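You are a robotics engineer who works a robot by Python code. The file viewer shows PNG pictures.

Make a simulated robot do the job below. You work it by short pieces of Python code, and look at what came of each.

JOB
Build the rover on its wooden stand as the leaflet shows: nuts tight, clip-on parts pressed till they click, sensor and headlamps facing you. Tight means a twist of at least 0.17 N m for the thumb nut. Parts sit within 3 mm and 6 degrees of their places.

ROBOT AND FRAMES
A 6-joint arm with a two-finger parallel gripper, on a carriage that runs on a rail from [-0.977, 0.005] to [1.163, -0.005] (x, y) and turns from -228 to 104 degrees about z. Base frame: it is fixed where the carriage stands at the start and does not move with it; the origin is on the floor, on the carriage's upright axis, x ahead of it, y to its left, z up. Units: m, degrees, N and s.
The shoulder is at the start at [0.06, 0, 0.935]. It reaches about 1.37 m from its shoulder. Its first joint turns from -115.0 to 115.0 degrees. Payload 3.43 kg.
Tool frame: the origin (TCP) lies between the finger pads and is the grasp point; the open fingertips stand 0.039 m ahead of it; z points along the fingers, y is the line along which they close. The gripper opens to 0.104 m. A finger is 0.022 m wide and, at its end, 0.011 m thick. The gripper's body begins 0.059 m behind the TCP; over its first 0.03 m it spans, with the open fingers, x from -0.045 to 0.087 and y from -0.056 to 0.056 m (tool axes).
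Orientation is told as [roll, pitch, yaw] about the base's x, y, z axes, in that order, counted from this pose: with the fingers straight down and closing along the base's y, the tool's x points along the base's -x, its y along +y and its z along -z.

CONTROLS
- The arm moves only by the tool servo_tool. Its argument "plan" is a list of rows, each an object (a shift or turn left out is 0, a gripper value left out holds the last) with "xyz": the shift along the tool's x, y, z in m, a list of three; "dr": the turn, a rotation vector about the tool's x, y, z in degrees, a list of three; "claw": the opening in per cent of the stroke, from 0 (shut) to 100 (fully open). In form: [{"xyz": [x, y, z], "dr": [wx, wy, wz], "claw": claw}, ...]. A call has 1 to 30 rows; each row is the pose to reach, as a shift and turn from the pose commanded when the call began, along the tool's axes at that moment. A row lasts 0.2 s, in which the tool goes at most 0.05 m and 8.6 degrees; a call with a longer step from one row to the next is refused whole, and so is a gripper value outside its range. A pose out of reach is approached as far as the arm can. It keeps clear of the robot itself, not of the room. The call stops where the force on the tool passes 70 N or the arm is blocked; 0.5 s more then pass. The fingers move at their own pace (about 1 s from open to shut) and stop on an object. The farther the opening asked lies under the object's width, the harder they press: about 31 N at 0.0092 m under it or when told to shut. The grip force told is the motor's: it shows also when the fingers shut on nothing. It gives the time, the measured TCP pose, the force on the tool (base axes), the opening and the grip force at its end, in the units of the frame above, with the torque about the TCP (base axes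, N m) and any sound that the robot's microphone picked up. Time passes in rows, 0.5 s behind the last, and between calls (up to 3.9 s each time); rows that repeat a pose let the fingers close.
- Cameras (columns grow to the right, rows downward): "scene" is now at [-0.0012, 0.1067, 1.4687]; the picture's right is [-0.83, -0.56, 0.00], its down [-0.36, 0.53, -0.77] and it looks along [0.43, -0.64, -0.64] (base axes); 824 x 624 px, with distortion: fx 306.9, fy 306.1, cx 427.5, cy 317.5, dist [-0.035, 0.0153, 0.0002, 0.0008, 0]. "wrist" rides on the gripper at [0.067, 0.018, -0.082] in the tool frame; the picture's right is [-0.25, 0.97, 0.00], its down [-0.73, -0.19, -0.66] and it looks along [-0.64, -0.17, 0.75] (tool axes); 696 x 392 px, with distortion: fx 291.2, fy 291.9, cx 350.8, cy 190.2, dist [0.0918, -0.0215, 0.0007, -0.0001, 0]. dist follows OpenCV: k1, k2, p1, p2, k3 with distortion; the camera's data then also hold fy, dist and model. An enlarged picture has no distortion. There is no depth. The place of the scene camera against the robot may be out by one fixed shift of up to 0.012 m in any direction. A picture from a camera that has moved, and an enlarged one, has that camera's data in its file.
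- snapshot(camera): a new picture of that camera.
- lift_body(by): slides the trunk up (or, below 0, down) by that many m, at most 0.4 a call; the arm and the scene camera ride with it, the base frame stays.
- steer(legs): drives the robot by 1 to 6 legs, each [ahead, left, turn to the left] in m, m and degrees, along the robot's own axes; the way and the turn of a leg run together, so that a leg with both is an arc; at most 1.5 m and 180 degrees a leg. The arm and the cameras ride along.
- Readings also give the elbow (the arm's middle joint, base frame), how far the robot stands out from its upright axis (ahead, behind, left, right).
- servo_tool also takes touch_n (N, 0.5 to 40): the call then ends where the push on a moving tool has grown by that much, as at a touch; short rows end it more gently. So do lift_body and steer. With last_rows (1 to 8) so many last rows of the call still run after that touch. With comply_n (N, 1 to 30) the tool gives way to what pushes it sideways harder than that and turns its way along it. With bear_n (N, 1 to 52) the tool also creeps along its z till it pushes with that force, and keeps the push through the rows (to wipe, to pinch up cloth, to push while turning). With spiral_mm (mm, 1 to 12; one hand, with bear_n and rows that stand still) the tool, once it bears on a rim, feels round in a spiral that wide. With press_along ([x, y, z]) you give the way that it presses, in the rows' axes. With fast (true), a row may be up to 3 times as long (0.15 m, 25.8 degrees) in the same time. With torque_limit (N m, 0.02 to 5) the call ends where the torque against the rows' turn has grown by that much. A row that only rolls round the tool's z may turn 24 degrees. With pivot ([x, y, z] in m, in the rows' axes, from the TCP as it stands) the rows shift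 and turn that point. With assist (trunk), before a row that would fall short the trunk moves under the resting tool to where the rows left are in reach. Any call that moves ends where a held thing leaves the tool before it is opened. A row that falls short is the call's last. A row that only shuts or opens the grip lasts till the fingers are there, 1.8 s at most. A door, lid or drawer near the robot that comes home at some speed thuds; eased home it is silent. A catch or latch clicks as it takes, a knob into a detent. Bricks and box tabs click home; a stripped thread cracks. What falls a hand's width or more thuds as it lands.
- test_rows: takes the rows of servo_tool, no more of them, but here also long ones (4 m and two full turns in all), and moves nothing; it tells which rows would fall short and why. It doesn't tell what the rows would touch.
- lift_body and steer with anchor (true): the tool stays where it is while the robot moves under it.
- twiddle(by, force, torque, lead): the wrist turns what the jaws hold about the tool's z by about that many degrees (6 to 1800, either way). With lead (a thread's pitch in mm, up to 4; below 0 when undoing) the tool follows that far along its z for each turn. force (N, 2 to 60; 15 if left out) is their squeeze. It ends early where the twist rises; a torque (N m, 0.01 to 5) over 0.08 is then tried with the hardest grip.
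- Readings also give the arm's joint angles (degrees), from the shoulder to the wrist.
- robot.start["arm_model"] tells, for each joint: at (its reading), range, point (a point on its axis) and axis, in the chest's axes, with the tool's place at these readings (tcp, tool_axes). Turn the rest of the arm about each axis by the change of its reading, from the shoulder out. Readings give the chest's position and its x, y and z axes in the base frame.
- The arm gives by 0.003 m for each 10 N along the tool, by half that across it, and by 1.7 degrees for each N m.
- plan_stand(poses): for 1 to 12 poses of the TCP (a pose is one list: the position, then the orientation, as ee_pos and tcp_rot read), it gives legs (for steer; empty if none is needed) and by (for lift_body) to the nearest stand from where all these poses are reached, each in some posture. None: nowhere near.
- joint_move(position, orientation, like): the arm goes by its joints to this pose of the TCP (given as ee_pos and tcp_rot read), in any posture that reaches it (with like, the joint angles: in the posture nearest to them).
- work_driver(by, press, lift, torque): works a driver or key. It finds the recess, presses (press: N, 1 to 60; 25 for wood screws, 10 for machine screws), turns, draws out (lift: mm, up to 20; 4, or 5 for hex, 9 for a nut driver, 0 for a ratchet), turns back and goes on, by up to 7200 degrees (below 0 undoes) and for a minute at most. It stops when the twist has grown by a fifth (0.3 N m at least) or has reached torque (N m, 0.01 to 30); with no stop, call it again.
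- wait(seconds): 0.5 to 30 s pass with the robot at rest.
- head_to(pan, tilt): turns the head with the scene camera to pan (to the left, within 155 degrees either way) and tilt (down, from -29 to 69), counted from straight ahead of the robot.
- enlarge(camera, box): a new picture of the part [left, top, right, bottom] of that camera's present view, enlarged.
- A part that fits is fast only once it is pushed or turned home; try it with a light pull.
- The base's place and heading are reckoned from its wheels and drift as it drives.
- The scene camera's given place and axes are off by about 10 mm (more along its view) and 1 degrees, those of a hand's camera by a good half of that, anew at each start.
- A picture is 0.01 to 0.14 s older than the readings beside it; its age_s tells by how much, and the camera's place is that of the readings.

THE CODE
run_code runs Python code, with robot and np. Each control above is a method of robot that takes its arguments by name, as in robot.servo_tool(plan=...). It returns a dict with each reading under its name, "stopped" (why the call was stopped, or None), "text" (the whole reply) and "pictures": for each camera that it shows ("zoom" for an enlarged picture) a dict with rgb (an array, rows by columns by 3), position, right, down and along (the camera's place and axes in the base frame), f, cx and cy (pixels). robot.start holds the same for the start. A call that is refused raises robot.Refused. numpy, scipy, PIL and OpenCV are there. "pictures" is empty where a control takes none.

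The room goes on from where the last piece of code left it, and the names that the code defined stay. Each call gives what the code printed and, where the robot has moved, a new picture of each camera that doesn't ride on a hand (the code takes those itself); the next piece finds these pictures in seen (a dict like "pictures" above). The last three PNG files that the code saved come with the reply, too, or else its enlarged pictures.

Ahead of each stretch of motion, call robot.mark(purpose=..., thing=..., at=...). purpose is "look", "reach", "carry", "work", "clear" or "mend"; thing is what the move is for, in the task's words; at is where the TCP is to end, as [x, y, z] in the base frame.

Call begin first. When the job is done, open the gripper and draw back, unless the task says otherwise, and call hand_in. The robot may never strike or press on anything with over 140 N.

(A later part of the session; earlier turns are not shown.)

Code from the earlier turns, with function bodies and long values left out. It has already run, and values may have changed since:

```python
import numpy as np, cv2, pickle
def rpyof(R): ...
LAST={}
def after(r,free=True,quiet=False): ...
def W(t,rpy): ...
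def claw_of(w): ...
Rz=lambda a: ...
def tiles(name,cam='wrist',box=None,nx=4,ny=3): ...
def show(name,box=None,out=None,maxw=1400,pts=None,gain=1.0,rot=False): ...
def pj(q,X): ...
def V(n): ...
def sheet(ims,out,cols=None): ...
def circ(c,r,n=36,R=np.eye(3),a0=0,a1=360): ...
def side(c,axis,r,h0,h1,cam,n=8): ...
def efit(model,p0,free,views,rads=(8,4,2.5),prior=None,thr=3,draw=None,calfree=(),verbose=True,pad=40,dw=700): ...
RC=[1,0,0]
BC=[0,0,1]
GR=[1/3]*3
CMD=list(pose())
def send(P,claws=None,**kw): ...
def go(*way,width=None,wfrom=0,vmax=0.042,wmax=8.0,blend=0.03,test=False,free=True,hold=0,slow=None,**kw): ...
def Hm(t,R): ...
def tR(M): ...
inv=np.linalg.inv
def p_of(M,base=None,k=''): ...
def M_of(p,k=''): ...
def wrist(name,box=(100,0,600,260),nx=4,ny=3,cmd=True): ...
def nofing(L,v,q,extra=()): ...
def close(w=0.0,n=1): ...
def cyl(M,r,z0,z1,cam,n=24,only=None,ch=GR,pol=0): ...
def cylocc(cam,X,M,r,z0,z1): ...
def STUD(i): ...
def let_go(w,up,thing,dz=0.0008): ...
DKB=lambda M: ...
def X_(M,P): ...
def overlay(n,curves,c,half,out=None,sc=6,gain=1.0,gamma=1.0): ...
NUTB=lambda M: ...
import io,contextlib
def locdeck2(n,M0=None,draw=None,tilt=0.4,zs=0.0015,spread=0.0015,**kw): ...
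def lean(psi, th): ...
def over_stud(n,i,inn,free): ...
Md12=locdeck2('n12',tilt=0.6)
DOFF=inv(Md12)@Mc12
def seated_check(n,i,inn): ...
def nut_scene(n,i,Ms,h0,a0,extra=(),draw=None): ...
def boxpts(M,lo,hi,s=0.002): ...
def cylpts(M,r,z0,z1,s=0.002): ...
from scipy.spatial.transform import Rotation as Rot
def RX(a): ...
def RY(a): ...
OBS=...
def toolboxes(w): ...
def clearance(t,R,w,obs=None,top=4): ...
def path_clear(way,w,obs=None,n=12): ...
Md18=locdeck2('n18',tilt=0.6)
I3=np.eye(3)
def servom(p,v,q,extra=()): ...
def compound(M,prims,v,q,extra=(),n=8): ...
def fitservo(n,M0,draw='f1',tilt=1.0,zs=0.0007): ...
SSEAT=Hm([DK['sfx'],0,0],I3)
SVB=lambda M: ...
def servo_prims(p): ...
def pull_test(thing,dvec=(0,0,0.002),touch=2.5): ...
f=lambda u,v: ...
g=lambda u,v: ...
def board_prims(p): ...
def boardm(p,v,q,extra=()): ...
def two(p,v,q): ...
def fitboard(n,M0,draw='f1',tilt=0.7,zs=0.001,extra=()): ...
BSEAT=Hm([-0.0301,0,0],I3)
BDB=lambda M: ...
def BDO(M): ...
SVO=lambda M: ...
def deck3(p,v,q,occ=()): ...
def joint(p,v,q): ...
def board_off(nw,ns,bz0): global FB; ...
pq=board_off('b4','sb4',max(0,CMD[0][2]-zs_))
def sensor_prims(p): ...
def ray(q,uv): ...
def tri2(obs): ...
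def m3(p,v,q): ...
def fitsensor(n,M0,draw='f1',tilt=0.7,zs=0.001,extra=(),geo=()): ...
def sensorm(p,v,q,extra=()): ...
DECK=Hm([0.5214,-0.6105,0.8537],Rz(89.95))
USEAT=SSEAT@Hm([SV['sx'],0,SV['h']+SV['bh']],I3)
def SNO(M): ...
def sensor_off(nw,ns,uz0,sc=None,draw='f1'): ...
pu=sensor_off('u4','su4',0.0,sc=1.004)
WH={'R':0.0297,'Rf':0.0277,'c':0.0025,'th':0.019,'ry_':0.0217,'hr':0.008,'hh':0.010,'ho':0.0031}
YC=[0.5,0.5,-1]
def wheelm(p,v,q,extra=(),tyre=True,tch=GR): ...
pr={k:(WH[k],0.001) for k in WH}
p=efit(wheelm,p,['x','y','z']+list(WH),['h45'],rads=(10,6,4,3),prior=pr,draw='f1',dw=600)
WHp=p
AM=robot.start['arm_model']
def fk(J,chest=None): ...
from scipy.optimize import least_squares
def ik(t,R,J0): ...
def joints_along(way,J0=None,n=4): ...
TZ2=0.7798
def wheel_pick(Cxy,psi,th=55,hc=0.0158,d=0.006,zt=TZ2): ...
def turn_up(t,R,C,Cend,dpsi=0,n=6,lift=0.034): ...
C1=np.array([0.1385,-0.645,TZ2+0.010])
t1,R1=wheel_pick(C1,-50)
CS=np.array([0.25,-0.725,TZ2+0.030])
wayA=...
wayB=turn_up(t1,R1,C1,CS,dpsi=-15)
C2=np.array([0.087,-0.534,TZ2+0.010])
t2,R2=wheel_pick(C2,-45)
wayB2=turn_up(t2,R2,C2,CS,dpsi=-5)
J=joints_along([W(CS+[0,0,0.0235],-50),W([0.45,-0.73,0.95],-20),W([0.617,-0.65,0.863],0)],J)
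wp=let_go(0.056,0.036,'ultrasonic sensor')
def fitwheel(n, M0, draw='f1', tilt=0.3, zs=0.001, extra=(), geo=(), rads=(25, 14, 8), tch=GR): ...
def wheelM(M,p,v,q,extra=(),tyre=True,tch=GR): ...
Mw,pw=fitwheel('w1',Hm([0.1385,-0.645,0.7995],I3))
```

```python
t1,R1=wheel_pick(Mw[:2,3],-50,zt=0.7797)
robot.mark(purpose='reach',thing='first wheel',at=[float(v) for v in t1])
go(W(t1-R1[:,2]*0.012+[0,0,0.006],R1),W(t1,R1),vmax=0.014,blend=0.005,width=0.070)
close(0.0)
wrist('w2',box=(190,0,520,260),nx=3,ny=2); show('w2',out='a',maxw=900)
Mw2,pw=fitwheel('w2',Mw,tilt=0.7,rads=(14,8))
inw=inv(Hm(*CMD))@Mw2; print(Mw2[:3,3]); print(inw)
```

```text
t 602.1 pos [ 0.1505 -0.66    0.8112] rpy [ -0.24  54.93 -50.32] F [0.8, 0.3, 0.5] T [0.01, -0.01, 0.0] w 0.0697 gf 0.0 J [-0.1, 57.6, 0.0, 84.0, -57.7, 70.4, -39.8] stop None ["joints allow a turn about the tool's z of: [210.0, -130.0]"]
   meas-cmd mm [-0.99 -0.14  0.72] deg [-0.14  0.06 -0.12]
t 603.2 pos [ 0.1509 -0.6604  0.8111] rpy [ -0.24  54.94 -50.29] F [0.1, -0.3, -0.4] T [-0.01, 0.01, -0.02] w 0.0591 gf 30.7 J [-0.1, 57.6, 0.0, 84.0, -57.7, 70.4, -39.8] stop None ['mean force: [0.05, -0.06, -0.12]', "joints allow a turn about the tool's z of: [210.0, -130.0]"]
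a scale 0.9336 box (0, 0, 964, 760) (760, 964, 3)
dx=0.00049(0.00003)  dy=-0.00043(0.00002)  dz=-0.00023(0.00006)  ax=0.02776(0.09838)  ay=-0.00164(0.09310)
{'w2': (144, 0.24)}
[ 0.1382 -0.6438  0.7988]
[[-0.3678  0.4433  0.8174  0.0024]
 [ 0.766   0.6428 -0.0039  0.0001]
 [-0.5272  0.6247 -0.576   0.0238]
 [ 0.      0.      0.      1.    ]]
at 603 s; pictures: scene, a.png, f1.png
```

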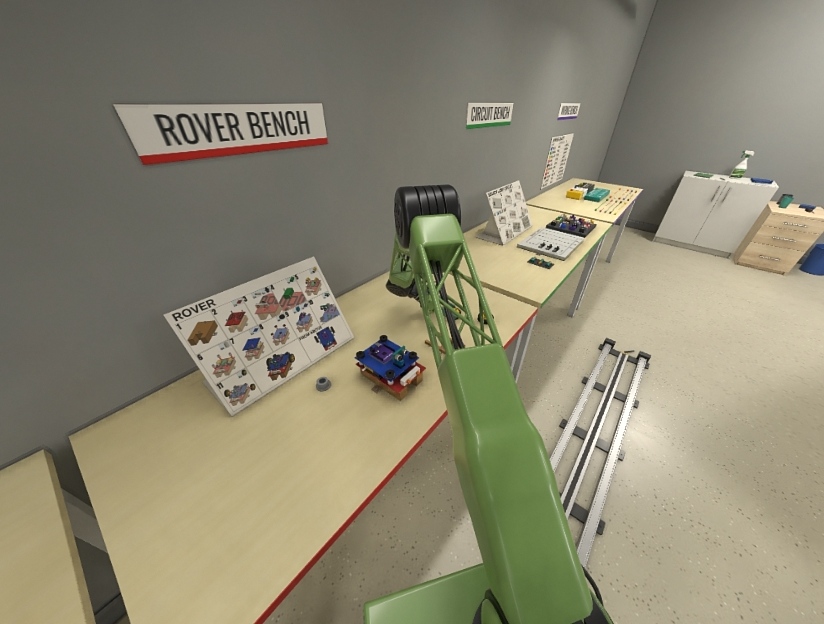

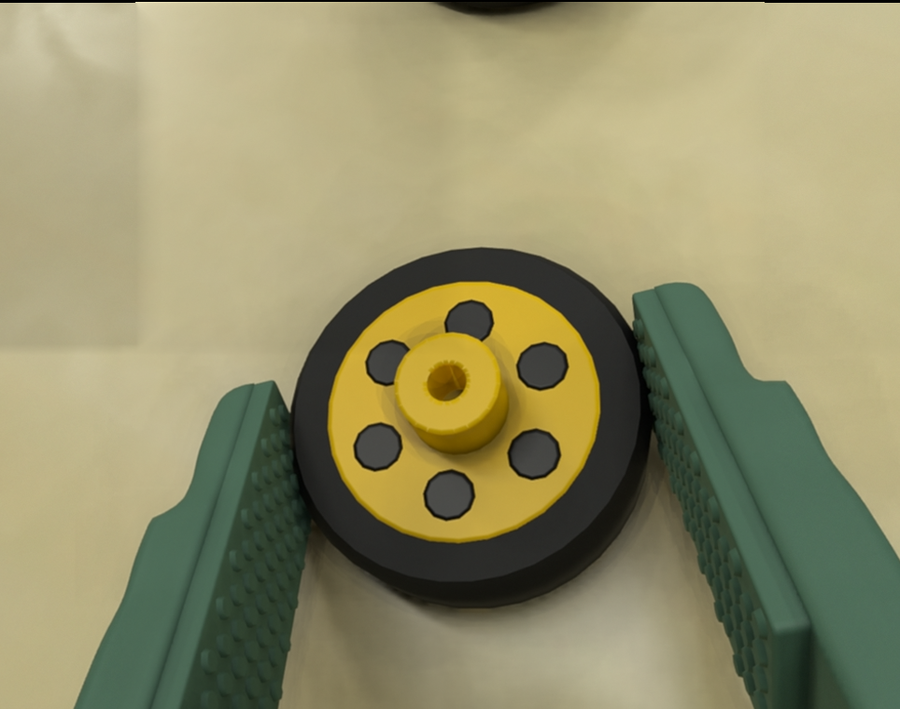

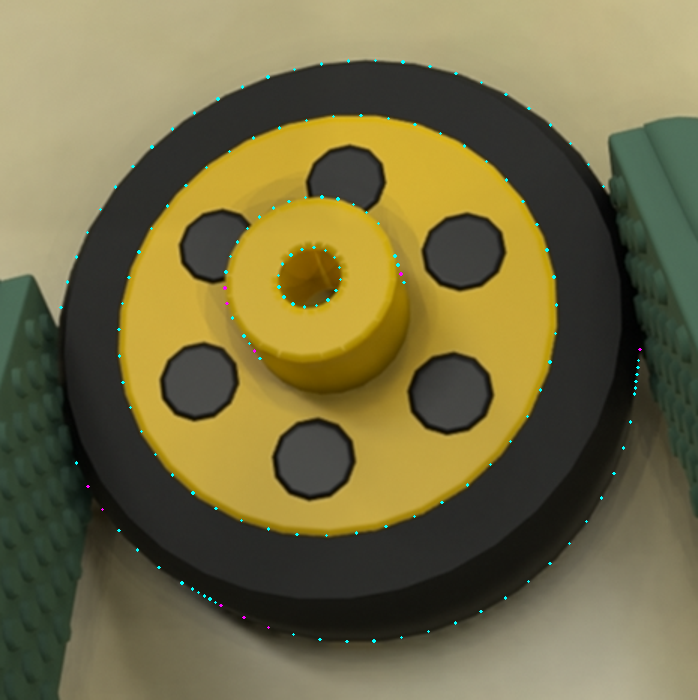

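```python
C1=X_(Mw2,[0,0,-0.0101])[0]
wayB=turn_up(CMD[0],CMD[1],C1,CS,dpsi=-15)
robot.mark(purpose='carry',thing='first wheel',at=[float(v) for v in wayB[-1][0]-[0,0,0.008]])
r=go(*wayB,blend=0.006,wmax=7)
wrist('w3',box=(190,0,520,260),nx=3,ny=2); show('w3',out='a',maxw=900)
Mw3,pw=fitwheel('w3',Hm(*CMD)@inw,tilt=1.5,rads=(14,8))
inw3=inv(Hm(*CMD))@Mw3; print('hub direction',Mw3[:3,2],'centre',X_(Mw3,[0,0,-0.0101])[0])
```

```text
t 606.6 pos [ 0.2411 -0.7063  0.8399] rpy [ -0.16 -34.93 -64.65] F [0.9, 0.0, -0.2] T [0.0, 0.03, 0.03] w 0.0591 gf 31.0 J [12.4, 47.2, 0.0, 98.6, 58.9, 40.2, -123.1] stop None ["joints allow a turn about the tool's z of: [290.0, -50.0]"]
   meas-cmd mm [ 0.41 -1.    1.21] deg [0.01 0.15 0.26]
a scale 0.9336 box (0, 0, 964, 760) (760, 964, 3)
dx=0.00005(0.00003)  dy=-0.00012(0.00005)  dz=0.00001(0.00003)  ax=0.10302(0.08703)  ay=0.04181(0.08977)
{'w3': (151, 0.18)}
hub direction [-0.4267  0.9044  0.0048] centre [ 0.2501 -0.7251  0.8178]
at 607 s; pictures: scene, a.png, f1.png
```

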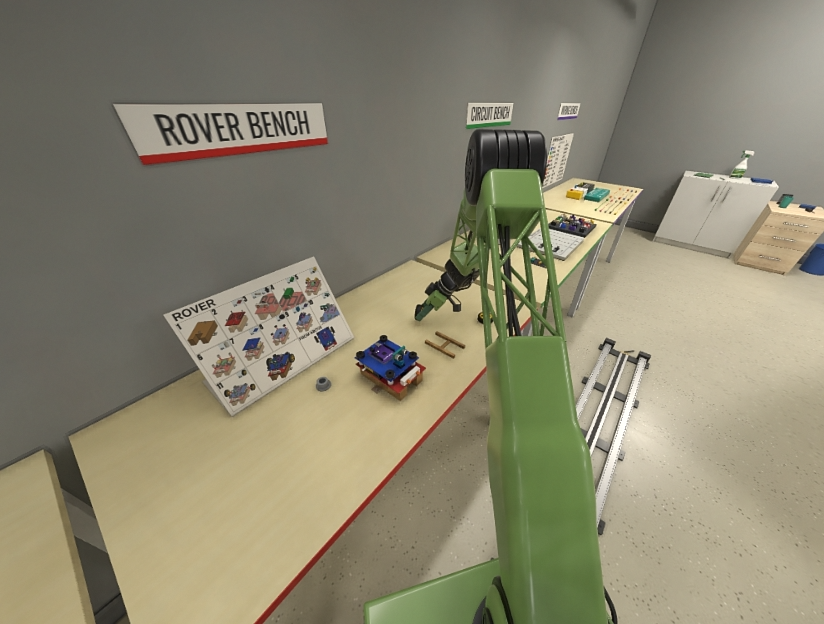

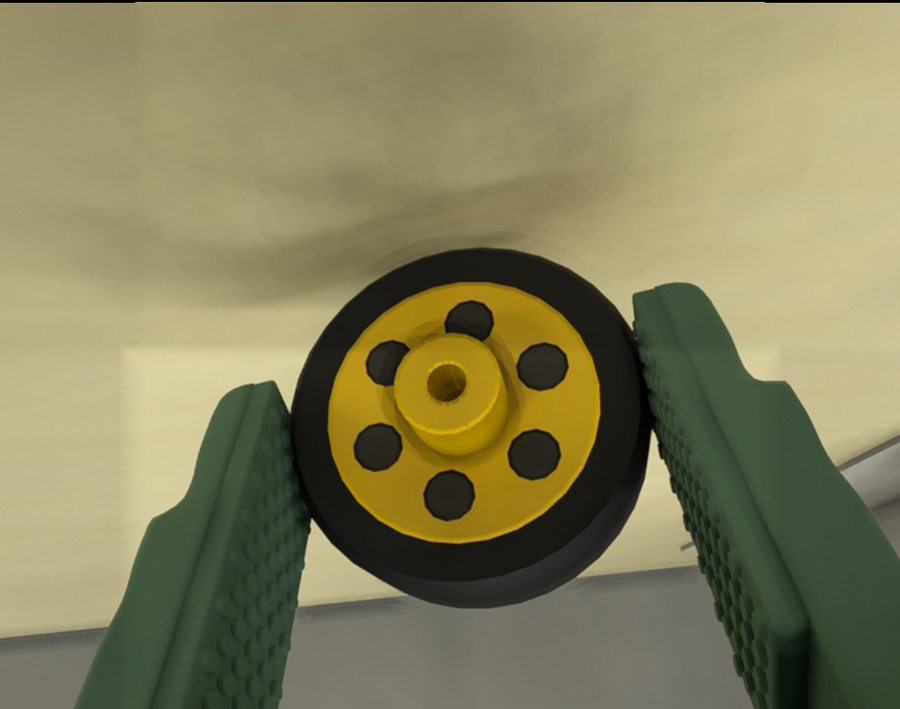

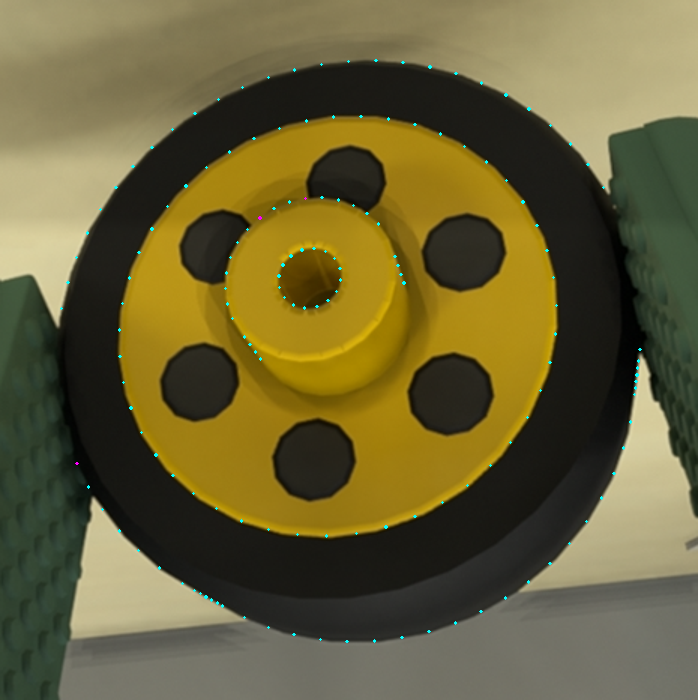

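```python
t,R=CMD[0].copy(),CMD[1].copy()
r=go(W(t+[0,0,-0.0115],R),vmax=0.003,touch_n=2.5,free=False)
print('went down',(t[2]-CMD[0][2])*1000)
robot.mark(purpose='reach',thing='first wheel',at=[0.25,-0.725,0.8335])
after(send([tuple(CMD)],[claw_of(0.072)]),False)
wrist('w4',box=(190,0,520,260),nx=3,ny=2); show('w4',out='a',maxw=900)
Mw4,pw=fitwheel('w4',Hm(*CMD)@inw3,tilt=1.5,rads=(20,14,8))
print('hub direction',Mw4[:3,2],'centre',X_(Mw4,[0,0,-0.0101])[0])
```

```text
t 608.3 pos [ 0.2412 -0.7052  0.8288] rpy [ -0.12 -34.88 -64.72] F [-0.3, 0.3, 0.1] T [0.0, -0.01, -0.03] w 0.0591 gf 31.1 J [12.4, 47.9, 0.0, 98.7, 59.5, 39.8, -124.0] stop stopped in row 5: the force on the tool changed by as much as was asked; the commanded pose now lies on the row's line, as far along as the tool got ["joints allow a turn about the tool's z of: [290.0, -50.0]", "stopped in row 5: the force on the tool changed by as much as was asked; the commanded pose now lies on the row's line, as far along as the tool got"]
   meas-cmd mm [0.52 0.11 1.61] deg [0.07 0.14 0.21]
   cmd now [ 0.2407 -0.7053  0.8287]
went down 9.919460730328789
t 608.9 pos [ 0.2413 -0.7053  0.8288] rpy [ -0.12 -34.87 -64.72] F [0.4, 0.2, 0.7] T [-0.02, -0.03, -0.02] w 0.072 gf 0.1 J [12.4, 47.9, 0.0, 98.7, 59.5, 39.8, -124.0] stop None ['mean force: [-0.2, 0.12, 0.16]', "joints allow a turn about the tool's z of: [290.0, -50.0]"]
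a scale 0.9336 box (0, 0, 964, 760) (760, 964, 3)
<string>:48: RuntimeWarning: invalid value encountered in sqrt
dx=0.00152(0.00002)  dy=-0.00273(0.00005)  dz=0.00048(0.00003)  ax=4.68176(0.10130)  ay=3.89644(0.09366)
{'w4': (160, 0.2)}
hub direction [-0.4243  0.8987  0.1109] centre [ 0.2515 -0.7278  0.8073]
at 609 s; pictures: scene, a.png, f1.png
```

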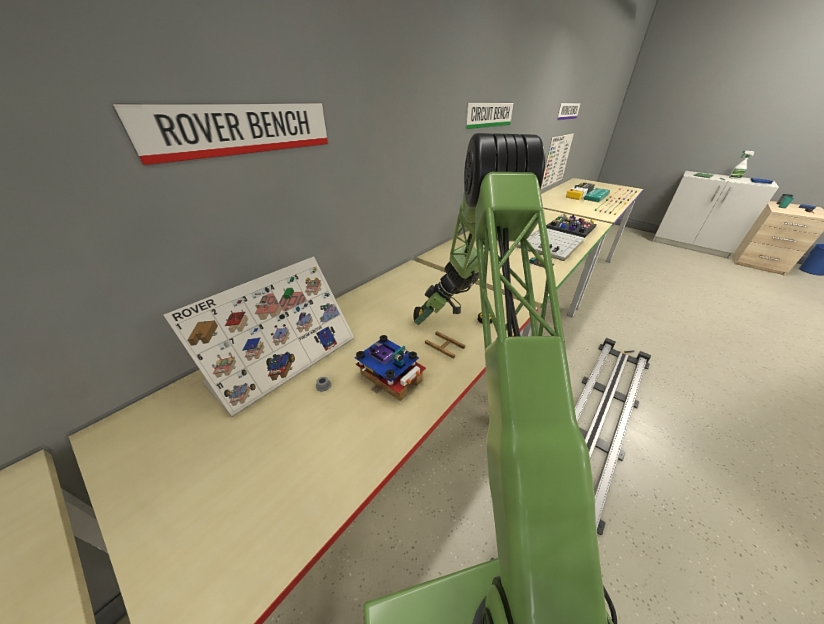

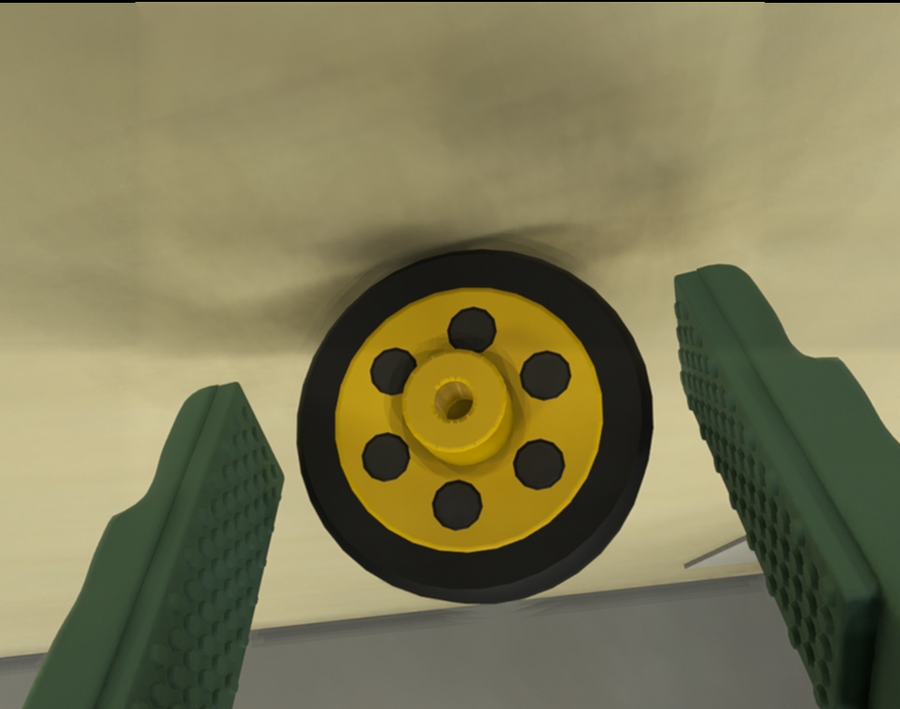

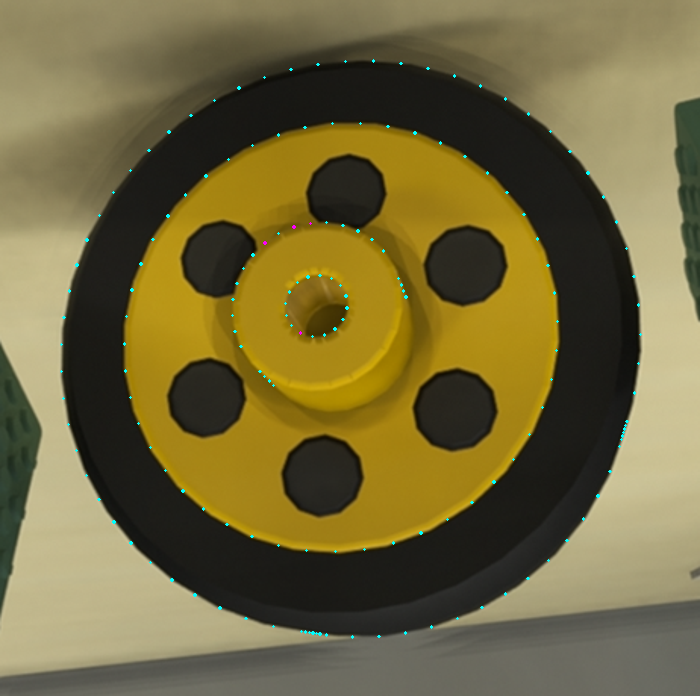

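```python
wrist('w4b',box=(190,0,520,260),nx=3,ny=2)
Mw4b,pw=fitwheel('w4b',Mw4,tilt=1.5,rads=(14,8),draw=None)
assert np.linalg.norm(Mw4b[:3,3]-Mw4[:3,3])<0.0005
def square_grip(Mw,depth=0.0235):
    n=Mw[:3,2]; y=np.cross([0,0,-1.0],n); y/=np.linalg.norm(y); z=np.cross(n,y)
    C=X_(Mw,[0,0,-0.0101])[0]; return C-z*depth,np.c_[n,y,z],C
tg,Rg,C=square_grip(Mw4b); print(tg,rpyof(Rg))
def swing(t,R,tg,Rg,C,n=4):
    from scipy.spatial.transform import Slerp
    sl=Slerp([0,1],Rot.from_matrix([R,Rg])); l0=R.T@(C-t); l1=Rg.T@(C-tg)
    return [W(C-sl(s).as_matrix()@(l0+(l1-l0)*s),sl(s).as_matrix()) for s in np.linspace(0,1,n+1)[1:]]
robot.mark(purpose='reach',thing='first wheel',at=[float(v) for v in tg])
r=go(*swing(CMD[0],CMD[1],tg,Rg,C),wmax=5,blend=0.002)
wrist('w5',box=(190,0,520,260),nx=3,ny=2); show('w5',out='a',maxw=900)
Mw5,pw=fitwheel('w5',Mw4b,tilt=1.0,rads=(20,14,8))
print('wheel centre in tool',X_(inv(Hm(*CMD))@Mw5,[0,0,-0.0101])[0]*1000,'axis in tool',CMD[1].T@Mw5[:3,2])
```

```text
dx=0.00000(0.00003)  dy=-0.00001(0.00005)  dz=0.00001(0.00003)  ax=0.04090(0.10602)  ay=0.04783(0.09562)
{'w4b': (160, 0.2)}
[ 0.2527 -0.7302  0.8306] [  0.       6.4278 -64.7344]
t 611.5 pos [ 0.2527 -0.73    0.8328] rpy [ -0.34   5.95 -64.84] F [-0.2, 0.9, 0.4] T [0.01, 0.0, -0.01] w 0.072 gf 0.0 J [1.6, 49.0, 0.0, 88.5, -7.8, 45.2, -58.2] stop None ["joints allow a turn about the tool's z of: [230.0, -110.0]"]
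   meas-cmd mm [-0.01  0.2   2.17] deg [-0.57  0.1  -0.07]
a scale 0.9336 box (0, 0, 964, 760) (760, 964, 3)
dx=-0.00018(0.00002)  dy=0.00121(0.00003)  dz=-0.00096(0.00007)  ax=0.87559(0.08652)  ay=0.13478(0.09836)
{'w5': (126, 0.21)}
wheel centre in tool [ 1.0551  0.4343 24.7199] axis in tool [ 0.9999 -0.008  -0.0132]
at 611 s; pictures: scene, a.png, f1.png
```

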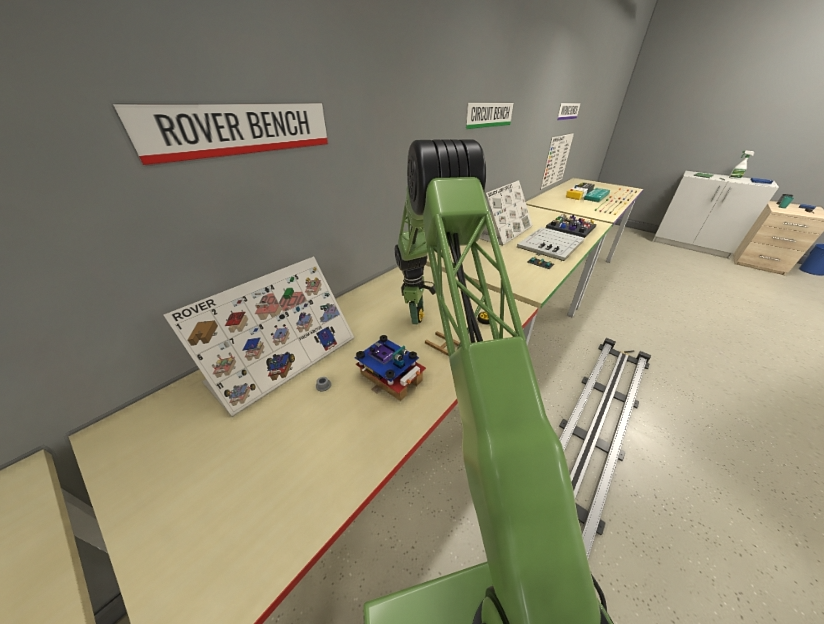

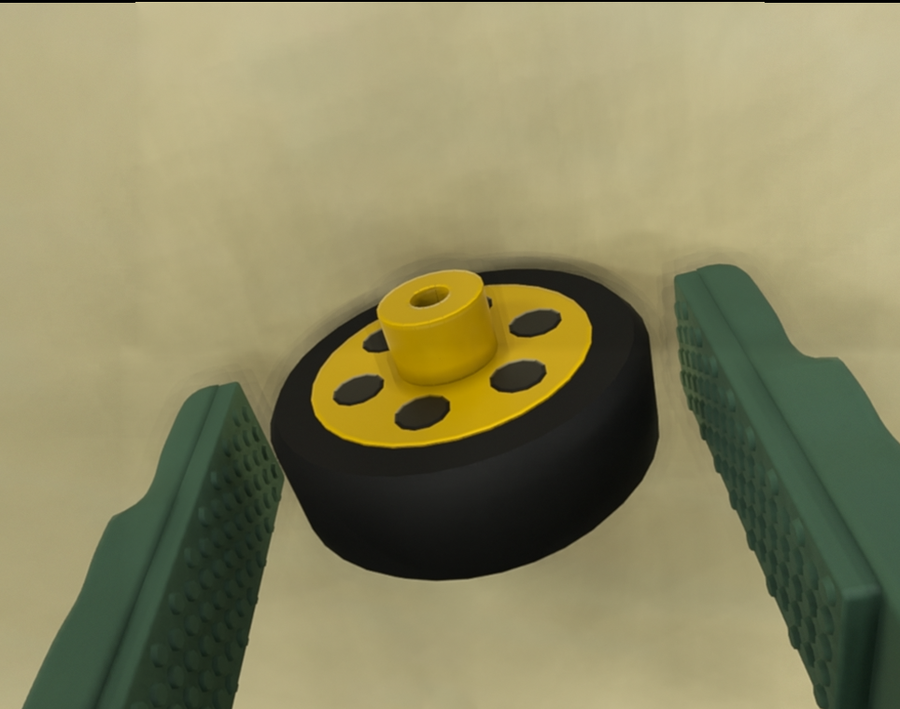

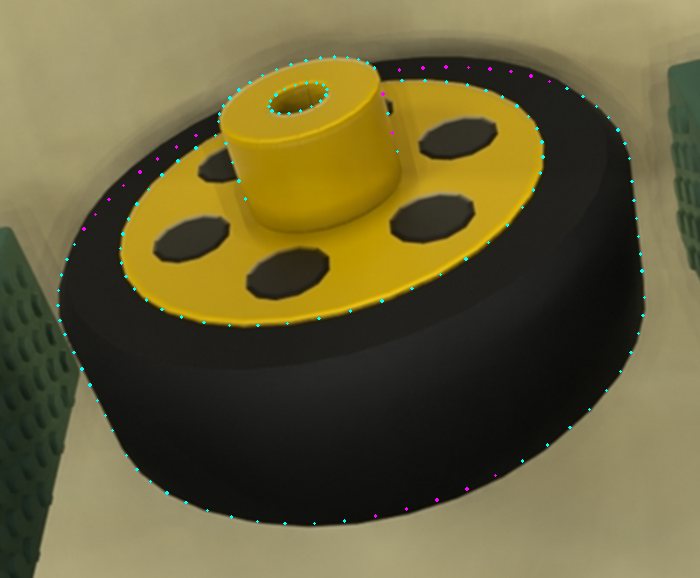

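```python
close(0.0)
wrist('w6',box=(190,0,520,260),nx=3,ny=2)
WH.update(Rf=0.0281,zf=0.0006,Rs=0.0294,c=0.003,dr=0.0040,dd=0.0141,R=0.030)
def wheelM(M,p,v,q,extra=(),tyre=True,tch=GR):
    cam=q['position']; R=M[:3,:3]; c=M[:3,3]; L=[]
    front=bool((cam-c)@R[:,2]>0)
    hubocc=lambda X:cylocc(cam,X,M,p['hr']+0.0005,0.0002,p['hh']+0.0003)
    tyocc=lambda X:cylocc(cam,X,M,p['R']+0.0003,-p['th']+0.001,-0.001)
    X,T,N=circ(c,p['ry_'],n=48,R=R); far=(N@(c-cam))>0; L.append((X,T,~hubocc(X)&front,YC,0))
    X,T,N=circ(c+R[:,2]*p['hh'],p['ho'],n=16,R=R); L.append((X,T,np.ones(len(X),bool)&front,RC,0))
    X,T,N=circ(c+R[:,2]*p['hh'],p['hr'],n=32,R=R); far=(N@(c-cam))>0
    L.append((X,T,(far if front else ~tyocc(X)),RC,0))
    X,T,ok=side(c,R[:,2],p['hr'],0.002,p['hh']-0.002,cam,n=4)[:3]; L.append((X,T,ok&(front|~tyocc(X)),RC,0))
    if 'ph' in p:
        for k in range(6):
            a=np.radians(p['ph']+60*k); X,T,N=circ(c+R@[p['dd']*np.cos(a),p['dd']*np.sin(a),0.0002],p['dr'],n=12,R=R)
            L.append((X,T,~hubocc(X)&front,RC,0))
    if tyre:
        # outline of the tyre: of its rings, the one that lies outermost in each direction
        rings=[(-p['zf'],p['Rf']),(-p['c'],p['Rs']),(-p['th']/2,p['R']),(-p['th']+p['c'],p['Rs']),(-p['th']+p['zf'],p['Rf'])]
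        zs=np.array([r[0] for r in rings]); rs=np.array([r[1] for r in rings]); o=R.T@(cam-c)
        for k,(z,r) in enumerate(rings):
            X,T,N=circ(c+R[:,2]*z,r,n=72,R=R); Nl=N@R; Xl=(X-c)@R; D=o-Xl
            def facing(k0,k1):
                if k0<0: return D[:,2]>0
                if k1>4: return D[:,2]<0
                dz=zs[k0]-zs[k1]; dr_=rs[k0]-rs[k1]; return np.sum(Nl*D,1)*dz-dr_*D[:,2]>0
            L.append((X,T,(facing(k-1,k)!=facing(k,k+1))&~hubocc(X),tch,0))
    return nofing(L,v,q,extra=extra)
def dot_phase(n,M):
    q=V(n); a=np.arange(0,360,2.0); P=X_(M,np.c_[WH['dd']*np.cos(np.radians(a)),WH['dd']*np.sin(np.radians(a)),0*a])
    uv=pj(q,P).round().astype(int); h,w=q['rgb'].shape[:2]; ok=(uv[:,0]>0)&(uv[:,0]<w)&(uv[:,1]>0)&(uv[:,1]<h)&~cylocc(q['position'],P,M,0.0085,0.0002,0.0107)
    r=q['rgb'][uv[ok,1],uv[ok,0],0].astype(float); z=np.sum(-(r-r.mean())*np.exp(6j*np.radians(a[ok]))); return np.degrees(np.angle(z))/6
VW={'w1':Mw,'w2':Mw2,'w4':Mw4b,'w5':Mw5}
p=dict(WH)
for n,M in VW.items():
    for k in ('dx','dy','dz','ax','ay'): p[n+k]=0
    p[n+'ph']=dot_phase(n,M)
def mv(p,v,q):
    M=Hm(VW[v][:3,3]+[p[v+'dx'],p[v+'dy'],p[v+'dz']],VW[v][:3,:3]@RX(p[v+'ax'])@RY(p[v+'ay'])); pp=dict(p); pp['ph']=p[v+'ph']
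    return wheelM(M,pp,v,q)
geo=['Rf','zf','Rs','c','R','th','hr','hh','ho','dr','dd']
pr={k:(WH[k],0.0006) for k in geo}
p=efit(mv,p,geo+[n+k for n in VW for k in ('dx','dy','dz','ax','ay','ph')],list(VW),rads=(8,5,3),prior=pr,draw='f1',dw=520)
```

```text
t 612.6 pos [ 0.2529 -0.7309  0.8322] rpy [ -0.39   6.42 -64.9 ] F [-0.6, 0.1, 0.5] T [0.01, -0.01, 0.02] w 0.0592 gf 30.8 J [1.5, 49.0, 0.0, 88.5, -8.4, 45.4, -57.6] stop None ['mean force: [0.16, 0.09, -0.07]', "joints allow a turn about the tool's z of: [230.0, -110.0]"]
Rf=0.02806(0.00013)  zf=0.00036(0.00011)  Rs=0.02997(0.00003)  c=0.00279(0.00008)  R=0.03000(0.00042)  th=0.02045(0.00008)  hr=0.00799(0.00002)  hh=0.01031(0.00003)  ho=0.00294(0.00002)  dr=0.00407(0.00001)  dd=0.01453(0.00001)  w1dx=0.00001(0.00004)  w1dy=-0.00000(0.00004)  w1dz=0.00007(0.00011)  w1ax=0.10754(0.09302)  w1ay=0.01065(0.09057)  w1ph=-5.46949(0.07999)  w2dx=0.00000(0.00003)  w2dy=0.00001(0.00002)  w2dz=0.00005(0.00008)  w2ax=0.00273(0.09683)  w2ay=0.01578(0.09568)  w2ph=-5.41150(0.08048)  w4dx=-0.00003(0.00003)  w4dy=0.00008(0.00008)  w4dz=0.00002(0.00004)  w4ax=0.02979(0.10116)  w4ay=-0.01987(0.10110)  w4ph=-5.12089(0.07572)  w5dx=-0.00001(0.00002)  w5dy=-0.00000(0.00005)  w5dz=-0.00006(0.00011)  w5ax=0.00881(0.07316)  w5ay=-0.00101(0.07627)  w5ph=-5.38333(0.13342)
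{'w1': (221, 0.18), 'w2': (205, 0.17), 'w4': (223, 0.17), 'w5': (198, 0.21)}
at 613 s; pictures: scene, f1.png
```

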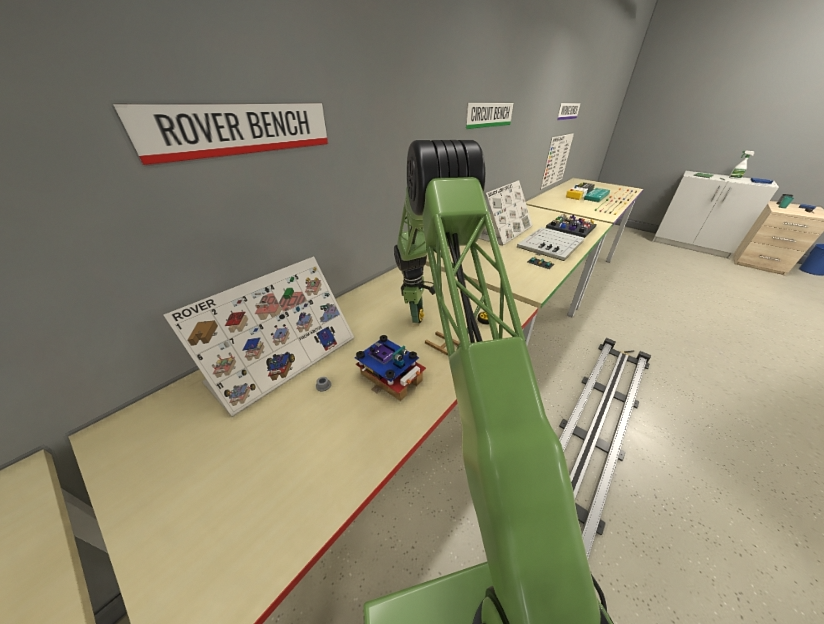

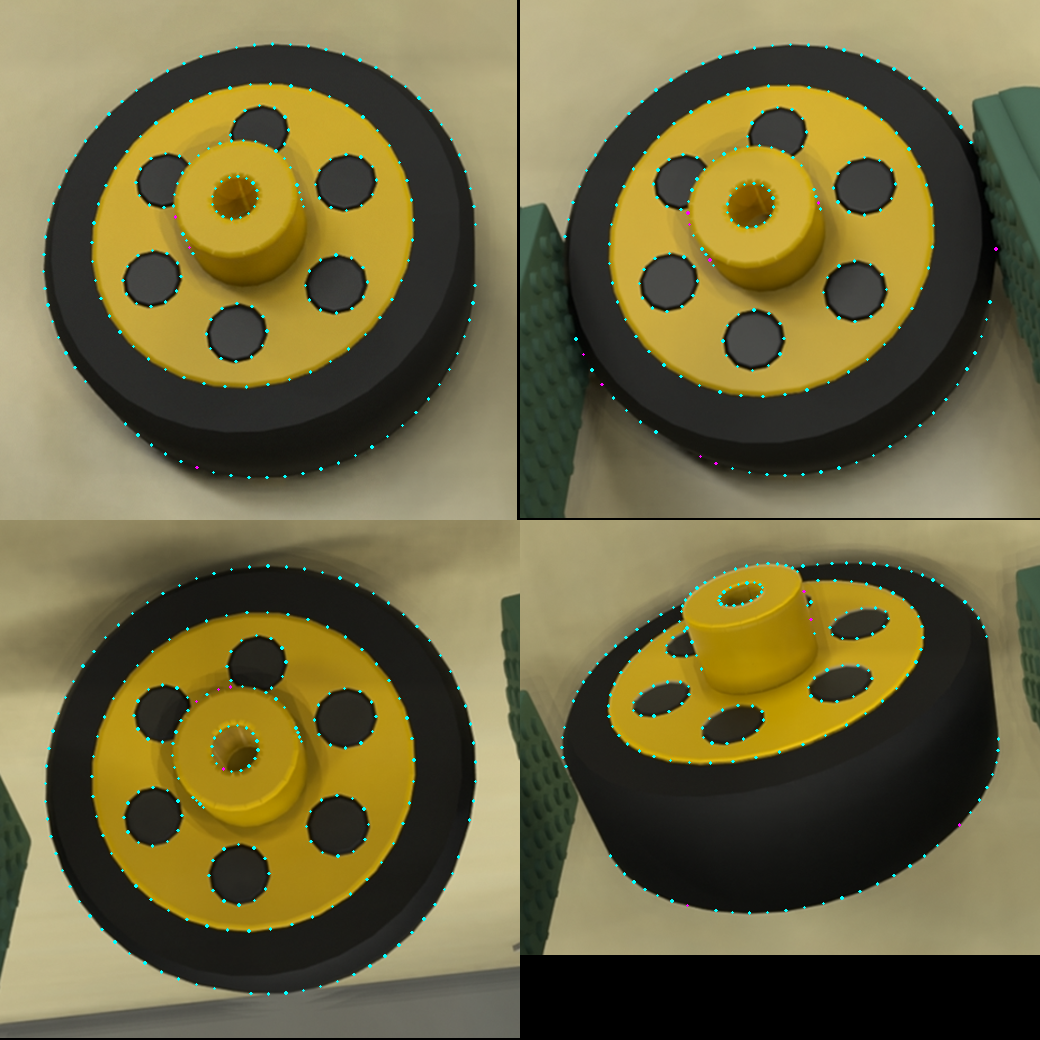

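```python
WH.update({k:p[k] for k in geo})
def fitwheel(n,M0,draw='f1',tilt=0.3,zs=0.001,extra=(),rads=(25,14,8),tch=GR):
    p=dict(WH); p.update(dx=0,dy=0,dz=0,ax=0,ay=0)
    Mof=lambda p:Hm(M0[:3,3]+[p['dx'],p['dy'],p['dz']],M0[:3,:3]@RX(p['ax'])@RY(p['ay']))
    m=lambda p,v,q:wheelM(Mof(p),p,v,q,extra,tch=tch)
    pr={'dx':(0,0.004),'dy':(0,0.004),'dz':(0,zs),'ax':(0,tilt),'ay':(0,tilt)}
    p=efit(m,p,['dx','dy','dz','ax','ay'],[n],rads=rads,prior=pr,verbose=False)
    p['ph']=dot_phase(n,Mof(p))
    p=efit(m,p,['dx','dy','dz','ax','ay','ph'],[n],rads=(6,4,3),prior=pr,draw=draw,dw=600)
    return Mof(p)@Hm([0,0,0],Rz(p['ph'])),p
Mw6,pw=fitwheel('w6',Mw5,tilt=2.0,rads=(14,8))
inw=inv(Hm(*CMD))@Mw6
print('wheel centre in tool',X_(inw,[0,0,-0.0102])[0]*1000,'axis in tool',inw[:3,2])
def shaftm(M,sg,p,v,q,extra=()):
    """M: deck pose; the shaft points along sg*y"""
    k='L' if sg>0 else 'R'
    F=M@Hm([p[k+'x'],sg*p[k+'e'],p[k+'z']],Rz(p[k+'a'])@RX(-90*sg)); cam=q['position']; c=F[:3,3]; R=F[:3,:3]; L=[]
    X,T,ok=side(c,R[:,2],p['shr'],-0.013,-0.0025,cam,n=10)[:3]; L.append((X,T,ok,BC,0))
    X,T,N=circ(c,p['sht'],n=16,R=R); front=(cam-c)@R[:,2]>0; far=np.sum(N*(X-cam),1)>0
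    L.append((X,T,far if front else ~far,BC,0))
    return nofing(L,v,q,extra=list(extra)+[DKB(M)]+[NUTB(M@DOFF@STUD(i)@Hm([0,0,0.039],I3)) for i in range(4)])
SH={'Lx':-0.0395,'Lz':-0.0151,'Le':0.0712,'La':0,'Rx':-0.0395,'Rz':-0.0151,'Re':0.0712,'Ra':0,'shr':0.00266,'sht':0.0018}
DV={}
with contextlib.redirect_stdout(io.StringIO()):
    DV['n22']=locdeck2('n22',nuts=[0,1,2,3]); DV['n23']=locdeck2('n23',nuts=[0,1,2,3]); DV['n12']=Md12; DV['n18']=Md18
    DV['n9']=locdeck2('n9',nuts=[1,2]); DV['v3']=locdeck2('v3',M0=DECK,occ=[SVB(DECK@SSEAT@Hm([0,0,0.009],I3))])
DV['b4']=M_of(pq,'w'); DV['sb4']=M_of(pq,'s'); DV['su4']=M_of(pu,'s')
ims=[]
for n,sg in (('n22',1),('n23',1),('n9',1),('b4',1),('n12',-1),('n18',-1),('b4',-1),('su4',-1)):
    L=shaftm(DV[n],sg,SH,n,V(n)); P=np.vstack([X[ok] for X,T,ok,_,_ in L]); c=X_(DV[n],[-0.0395,sg*0.067,-0.0151])[0]
    half=int(V(n)['f']/np.linalg.norm(c-V(n)['position'])*0.011); ims.append(overlay(n,[P] if len(P) else [],c,half,sc=160/half))
sheet(ims,'o1',cols=4)
```

```text
dx=-0.00055(0.00002)  dy=0.00047(0.00003)  dz=-0.00006(0.00007)  ax=-0.52917(0.05883)  ay=-0.46652(0.06153)  ph=-5.32915(0.13477)
{'w6': (187, 0.2)}
wheel centre in tool [ 1.6034  0.1443 24.7266] axis in tool [ 1.     -0.0083 -0.0009]
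at 613 s; pictures: f1.png, o1.png
```

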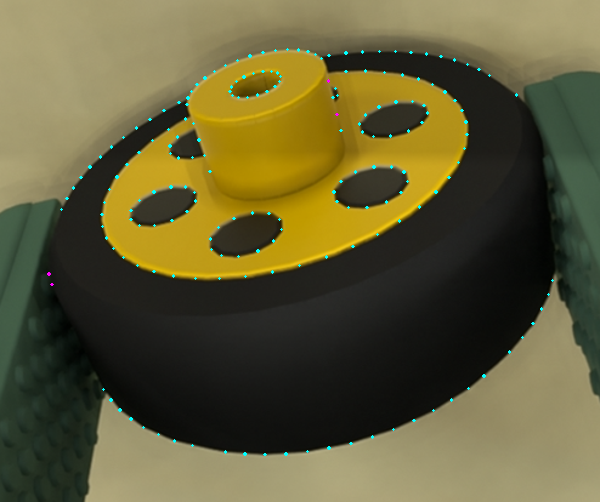

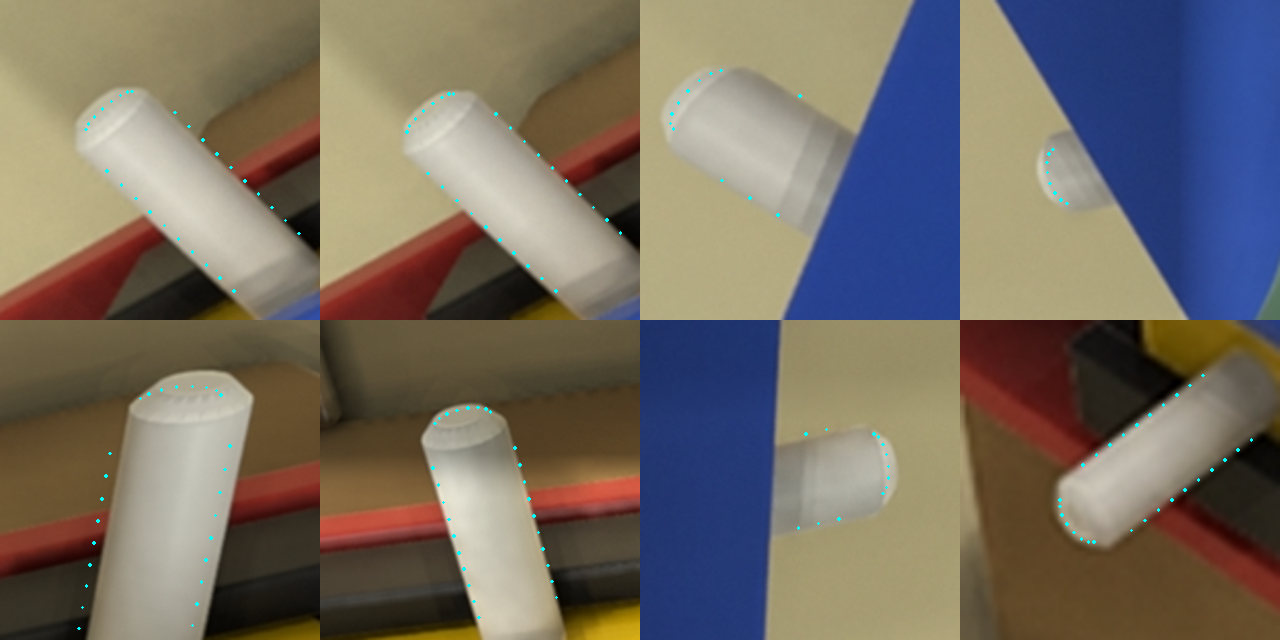

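```python
SG={'n22':(1,),'n23':(1,),'b4':(1,-1),'v3':(1,-1),'n18':(-1,),'sb4':(-1,),'su4':(-1,),'n9':(1,)}
def shm(p,v,q): return sum([shaftm(DV[v],sg,p,v,q) for sg in SG[v]],[])
pr={k:(SH[k],0.001) for k in SH}; pr.update(La=(0,0.7),Ra=(0,0.7),Lz=(-0.0151,0.0005),Rz=(-0.0151,0.0005),shr=(0.00266,0.0001),sht=(0.0018,0.0002))
SH=efit(shm,dict(SH),list(SH),list(SG),rads=(8,5,3),prior=pr,draw='f1',dw=330)
DECK=Hm([0.5211,-0.6098,0.8537],Rz(90.05))
def shaft_pose(Md,sg):
    k='L' if sg>0 else 'R'
    return Md@Hm([SH[k+'x'],sg*SH[k+'e'],SH[k+'z']],Rz(SH[k+'a'])@RX(-90*sg))   # at the tip, z outward
def wheel_tool(F,gap,inw):
    """tool pose with the hub's end face `gap` off the shaft tip, the hand as upright as the grip allows"""
    n=-F[:3,2]; hub=F[:3,3]+F[:3,2]*gap
    a=inw[:3,2]; zt=np.array([0,0,1.0])-a*a[2]; zt/=np.linalg.norm(zt)
    dn=np.array([0,0,-1.0]); dn=dn-n*(dn@n); dn/=np.linalg.norm(dn)
    R=np.c_[n,np.cross(dn,n),dn]@np.c_[a,np.cross(zt,a),zt].T
    return hub-R@X_(inw,[0,0,WH['hh']])[0],R
FL=shaft_pose(DECK,1); tp,Rp=wheel_tool(FL,0.004,inw); print(tp,rpyof(Rp))
OBS['board']=boxpts(DECK@BSEAT,(-0.034,-0.027,0),(0.034,0.027,0.02),0.004); OBS['sensor']=boxpts(DECK@USEAT,(-0.008,-0.023,0),(0.011,0.023,0.03),0.003)
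print(clearance(tp,Rp,0.06),clearance(*wheel_tool(FL,-0.011,inw),0.072))
```

```text
Lx=-0.03952(0.00009)  Lz=-0.01498(0.00008)  Le=0.07153(0.00004)  La=-0.53168(0.34172)  Rx=-0.03946(0.00004)  Rz=-0.01485(0.00004)  Re=0.07151(0.00004)  Ra=-0.13873(0.26008)  shr=0.00273(0.00002)  sht=0.00180(0.00005)
{'n22': (28, 0.94), 'n23': (28, 0.31), 'b4': (19, 0.91), 'v3': (13, 0.51), 'n18': (28, 0.16), 'sb4': (28, 0.15), 'su4': (28, 0.11), 'n9': (12, 0.37)}
[ 0.4235 -0.649   0.8634] [  0.0004  -0.0535 179.0417]
[(21.3, 'sensor', 'body'), (23.7, 'deck', 'finger-1'), (25.0, 'deck', 'finger+1'), (25.6, 'nut2', 'finger+1')] [(8.6, 'deck', 'finger-1'), (10.1, 'deck', 'finger+1'), (10.7, 'deck', 'finger-1'), (10.8, 'chassis', 'finger-1')]
at 613 s; pictures: f1.png
```

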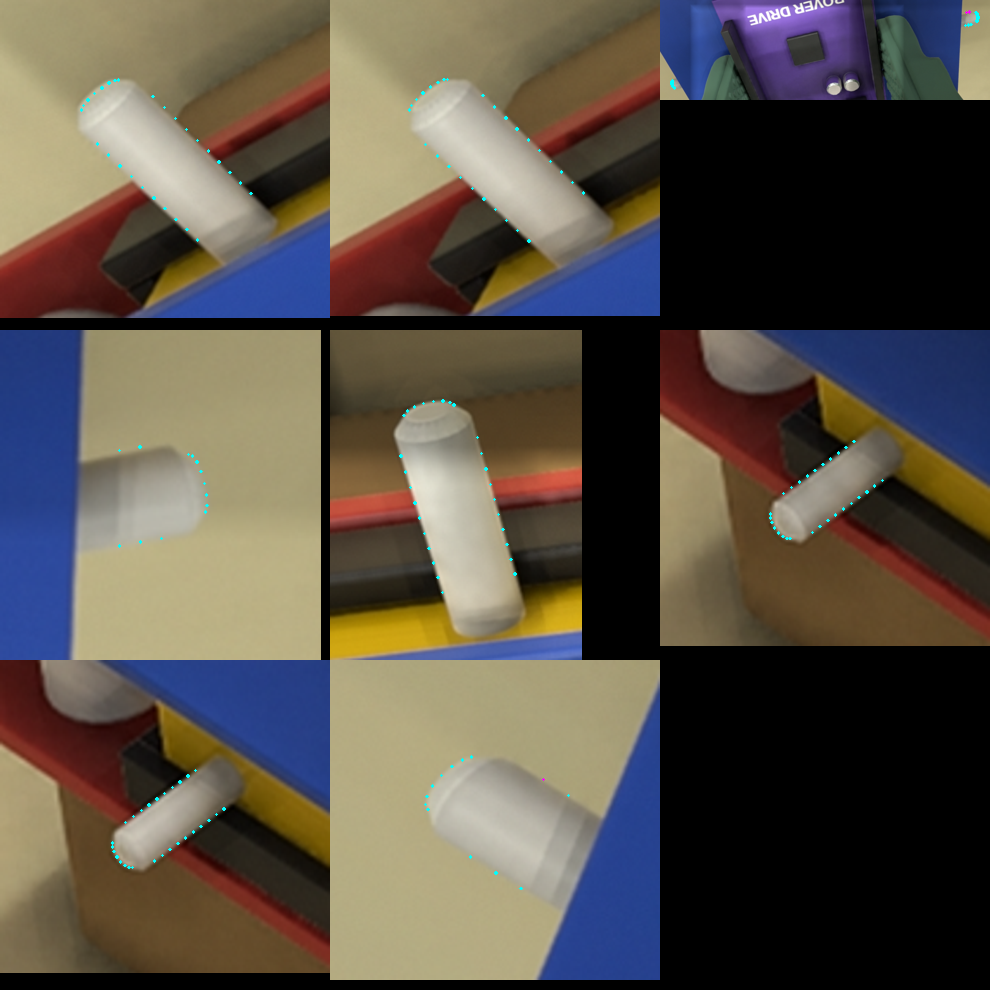

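```python
SH.update(La=-0.2,Ra=-0.1)
FL=shaft_pose(DECK,1); tp,Rp=wheel_tool(FL,0.004,inw)
way=[W(CMD[0]+[0.003,0.002,0.018],CMD[1]),W([0.325,-0.685,0.866],-128),W(tp+[-0.028,0,0],Rp),W(tp,Rp)]
print(path_clear(way,0.06))
robot.mark(purpose='carry',thing='first wheel',at=[float(v) for v in tp+[0.014,0,0]])
r=go(*way,blend=0.012)
wrist('w7',box=(0,0,696,300),nx=5,ny=3); show('w7',out='a')
tiles('sw7','scene',box=(352,322,428,392),nx=1,ny=1); show('sw7',out='b')
```

```text
[(150.9, 'deck', 'body'), (75.0, 'nut2', 'body'), (25.9, 'sensor', 'body'), (21.1, 'sensor', 'body')]
t 616.6 pos [ 0.4243 -0.6489  0.8638] rpy [  0.16  -0.02 179.31] F [-0.5, -0.9, -0.1] T [0.03, -0.01, -0.01] w 0.0592 gf 30.8 J [-3.3, 37.1, 0.0, 113.7, 0.2, 29.0, 56.8] stop None ["joints allow a turn about the tool's z of: [110.0, -230.0]"]
   meas-cmd mm [0.81 0.21 0.31] deg [-0.16 -0.03 -0.07]
a scale 0.5551 box (0, 0, 2522, 1143) (1143, 2522, 3)
b scale 1.6863 box (0, 0, 642, 593) (593, 642, 3)
at 617 s; pictures: scene, a.png, b.png
```

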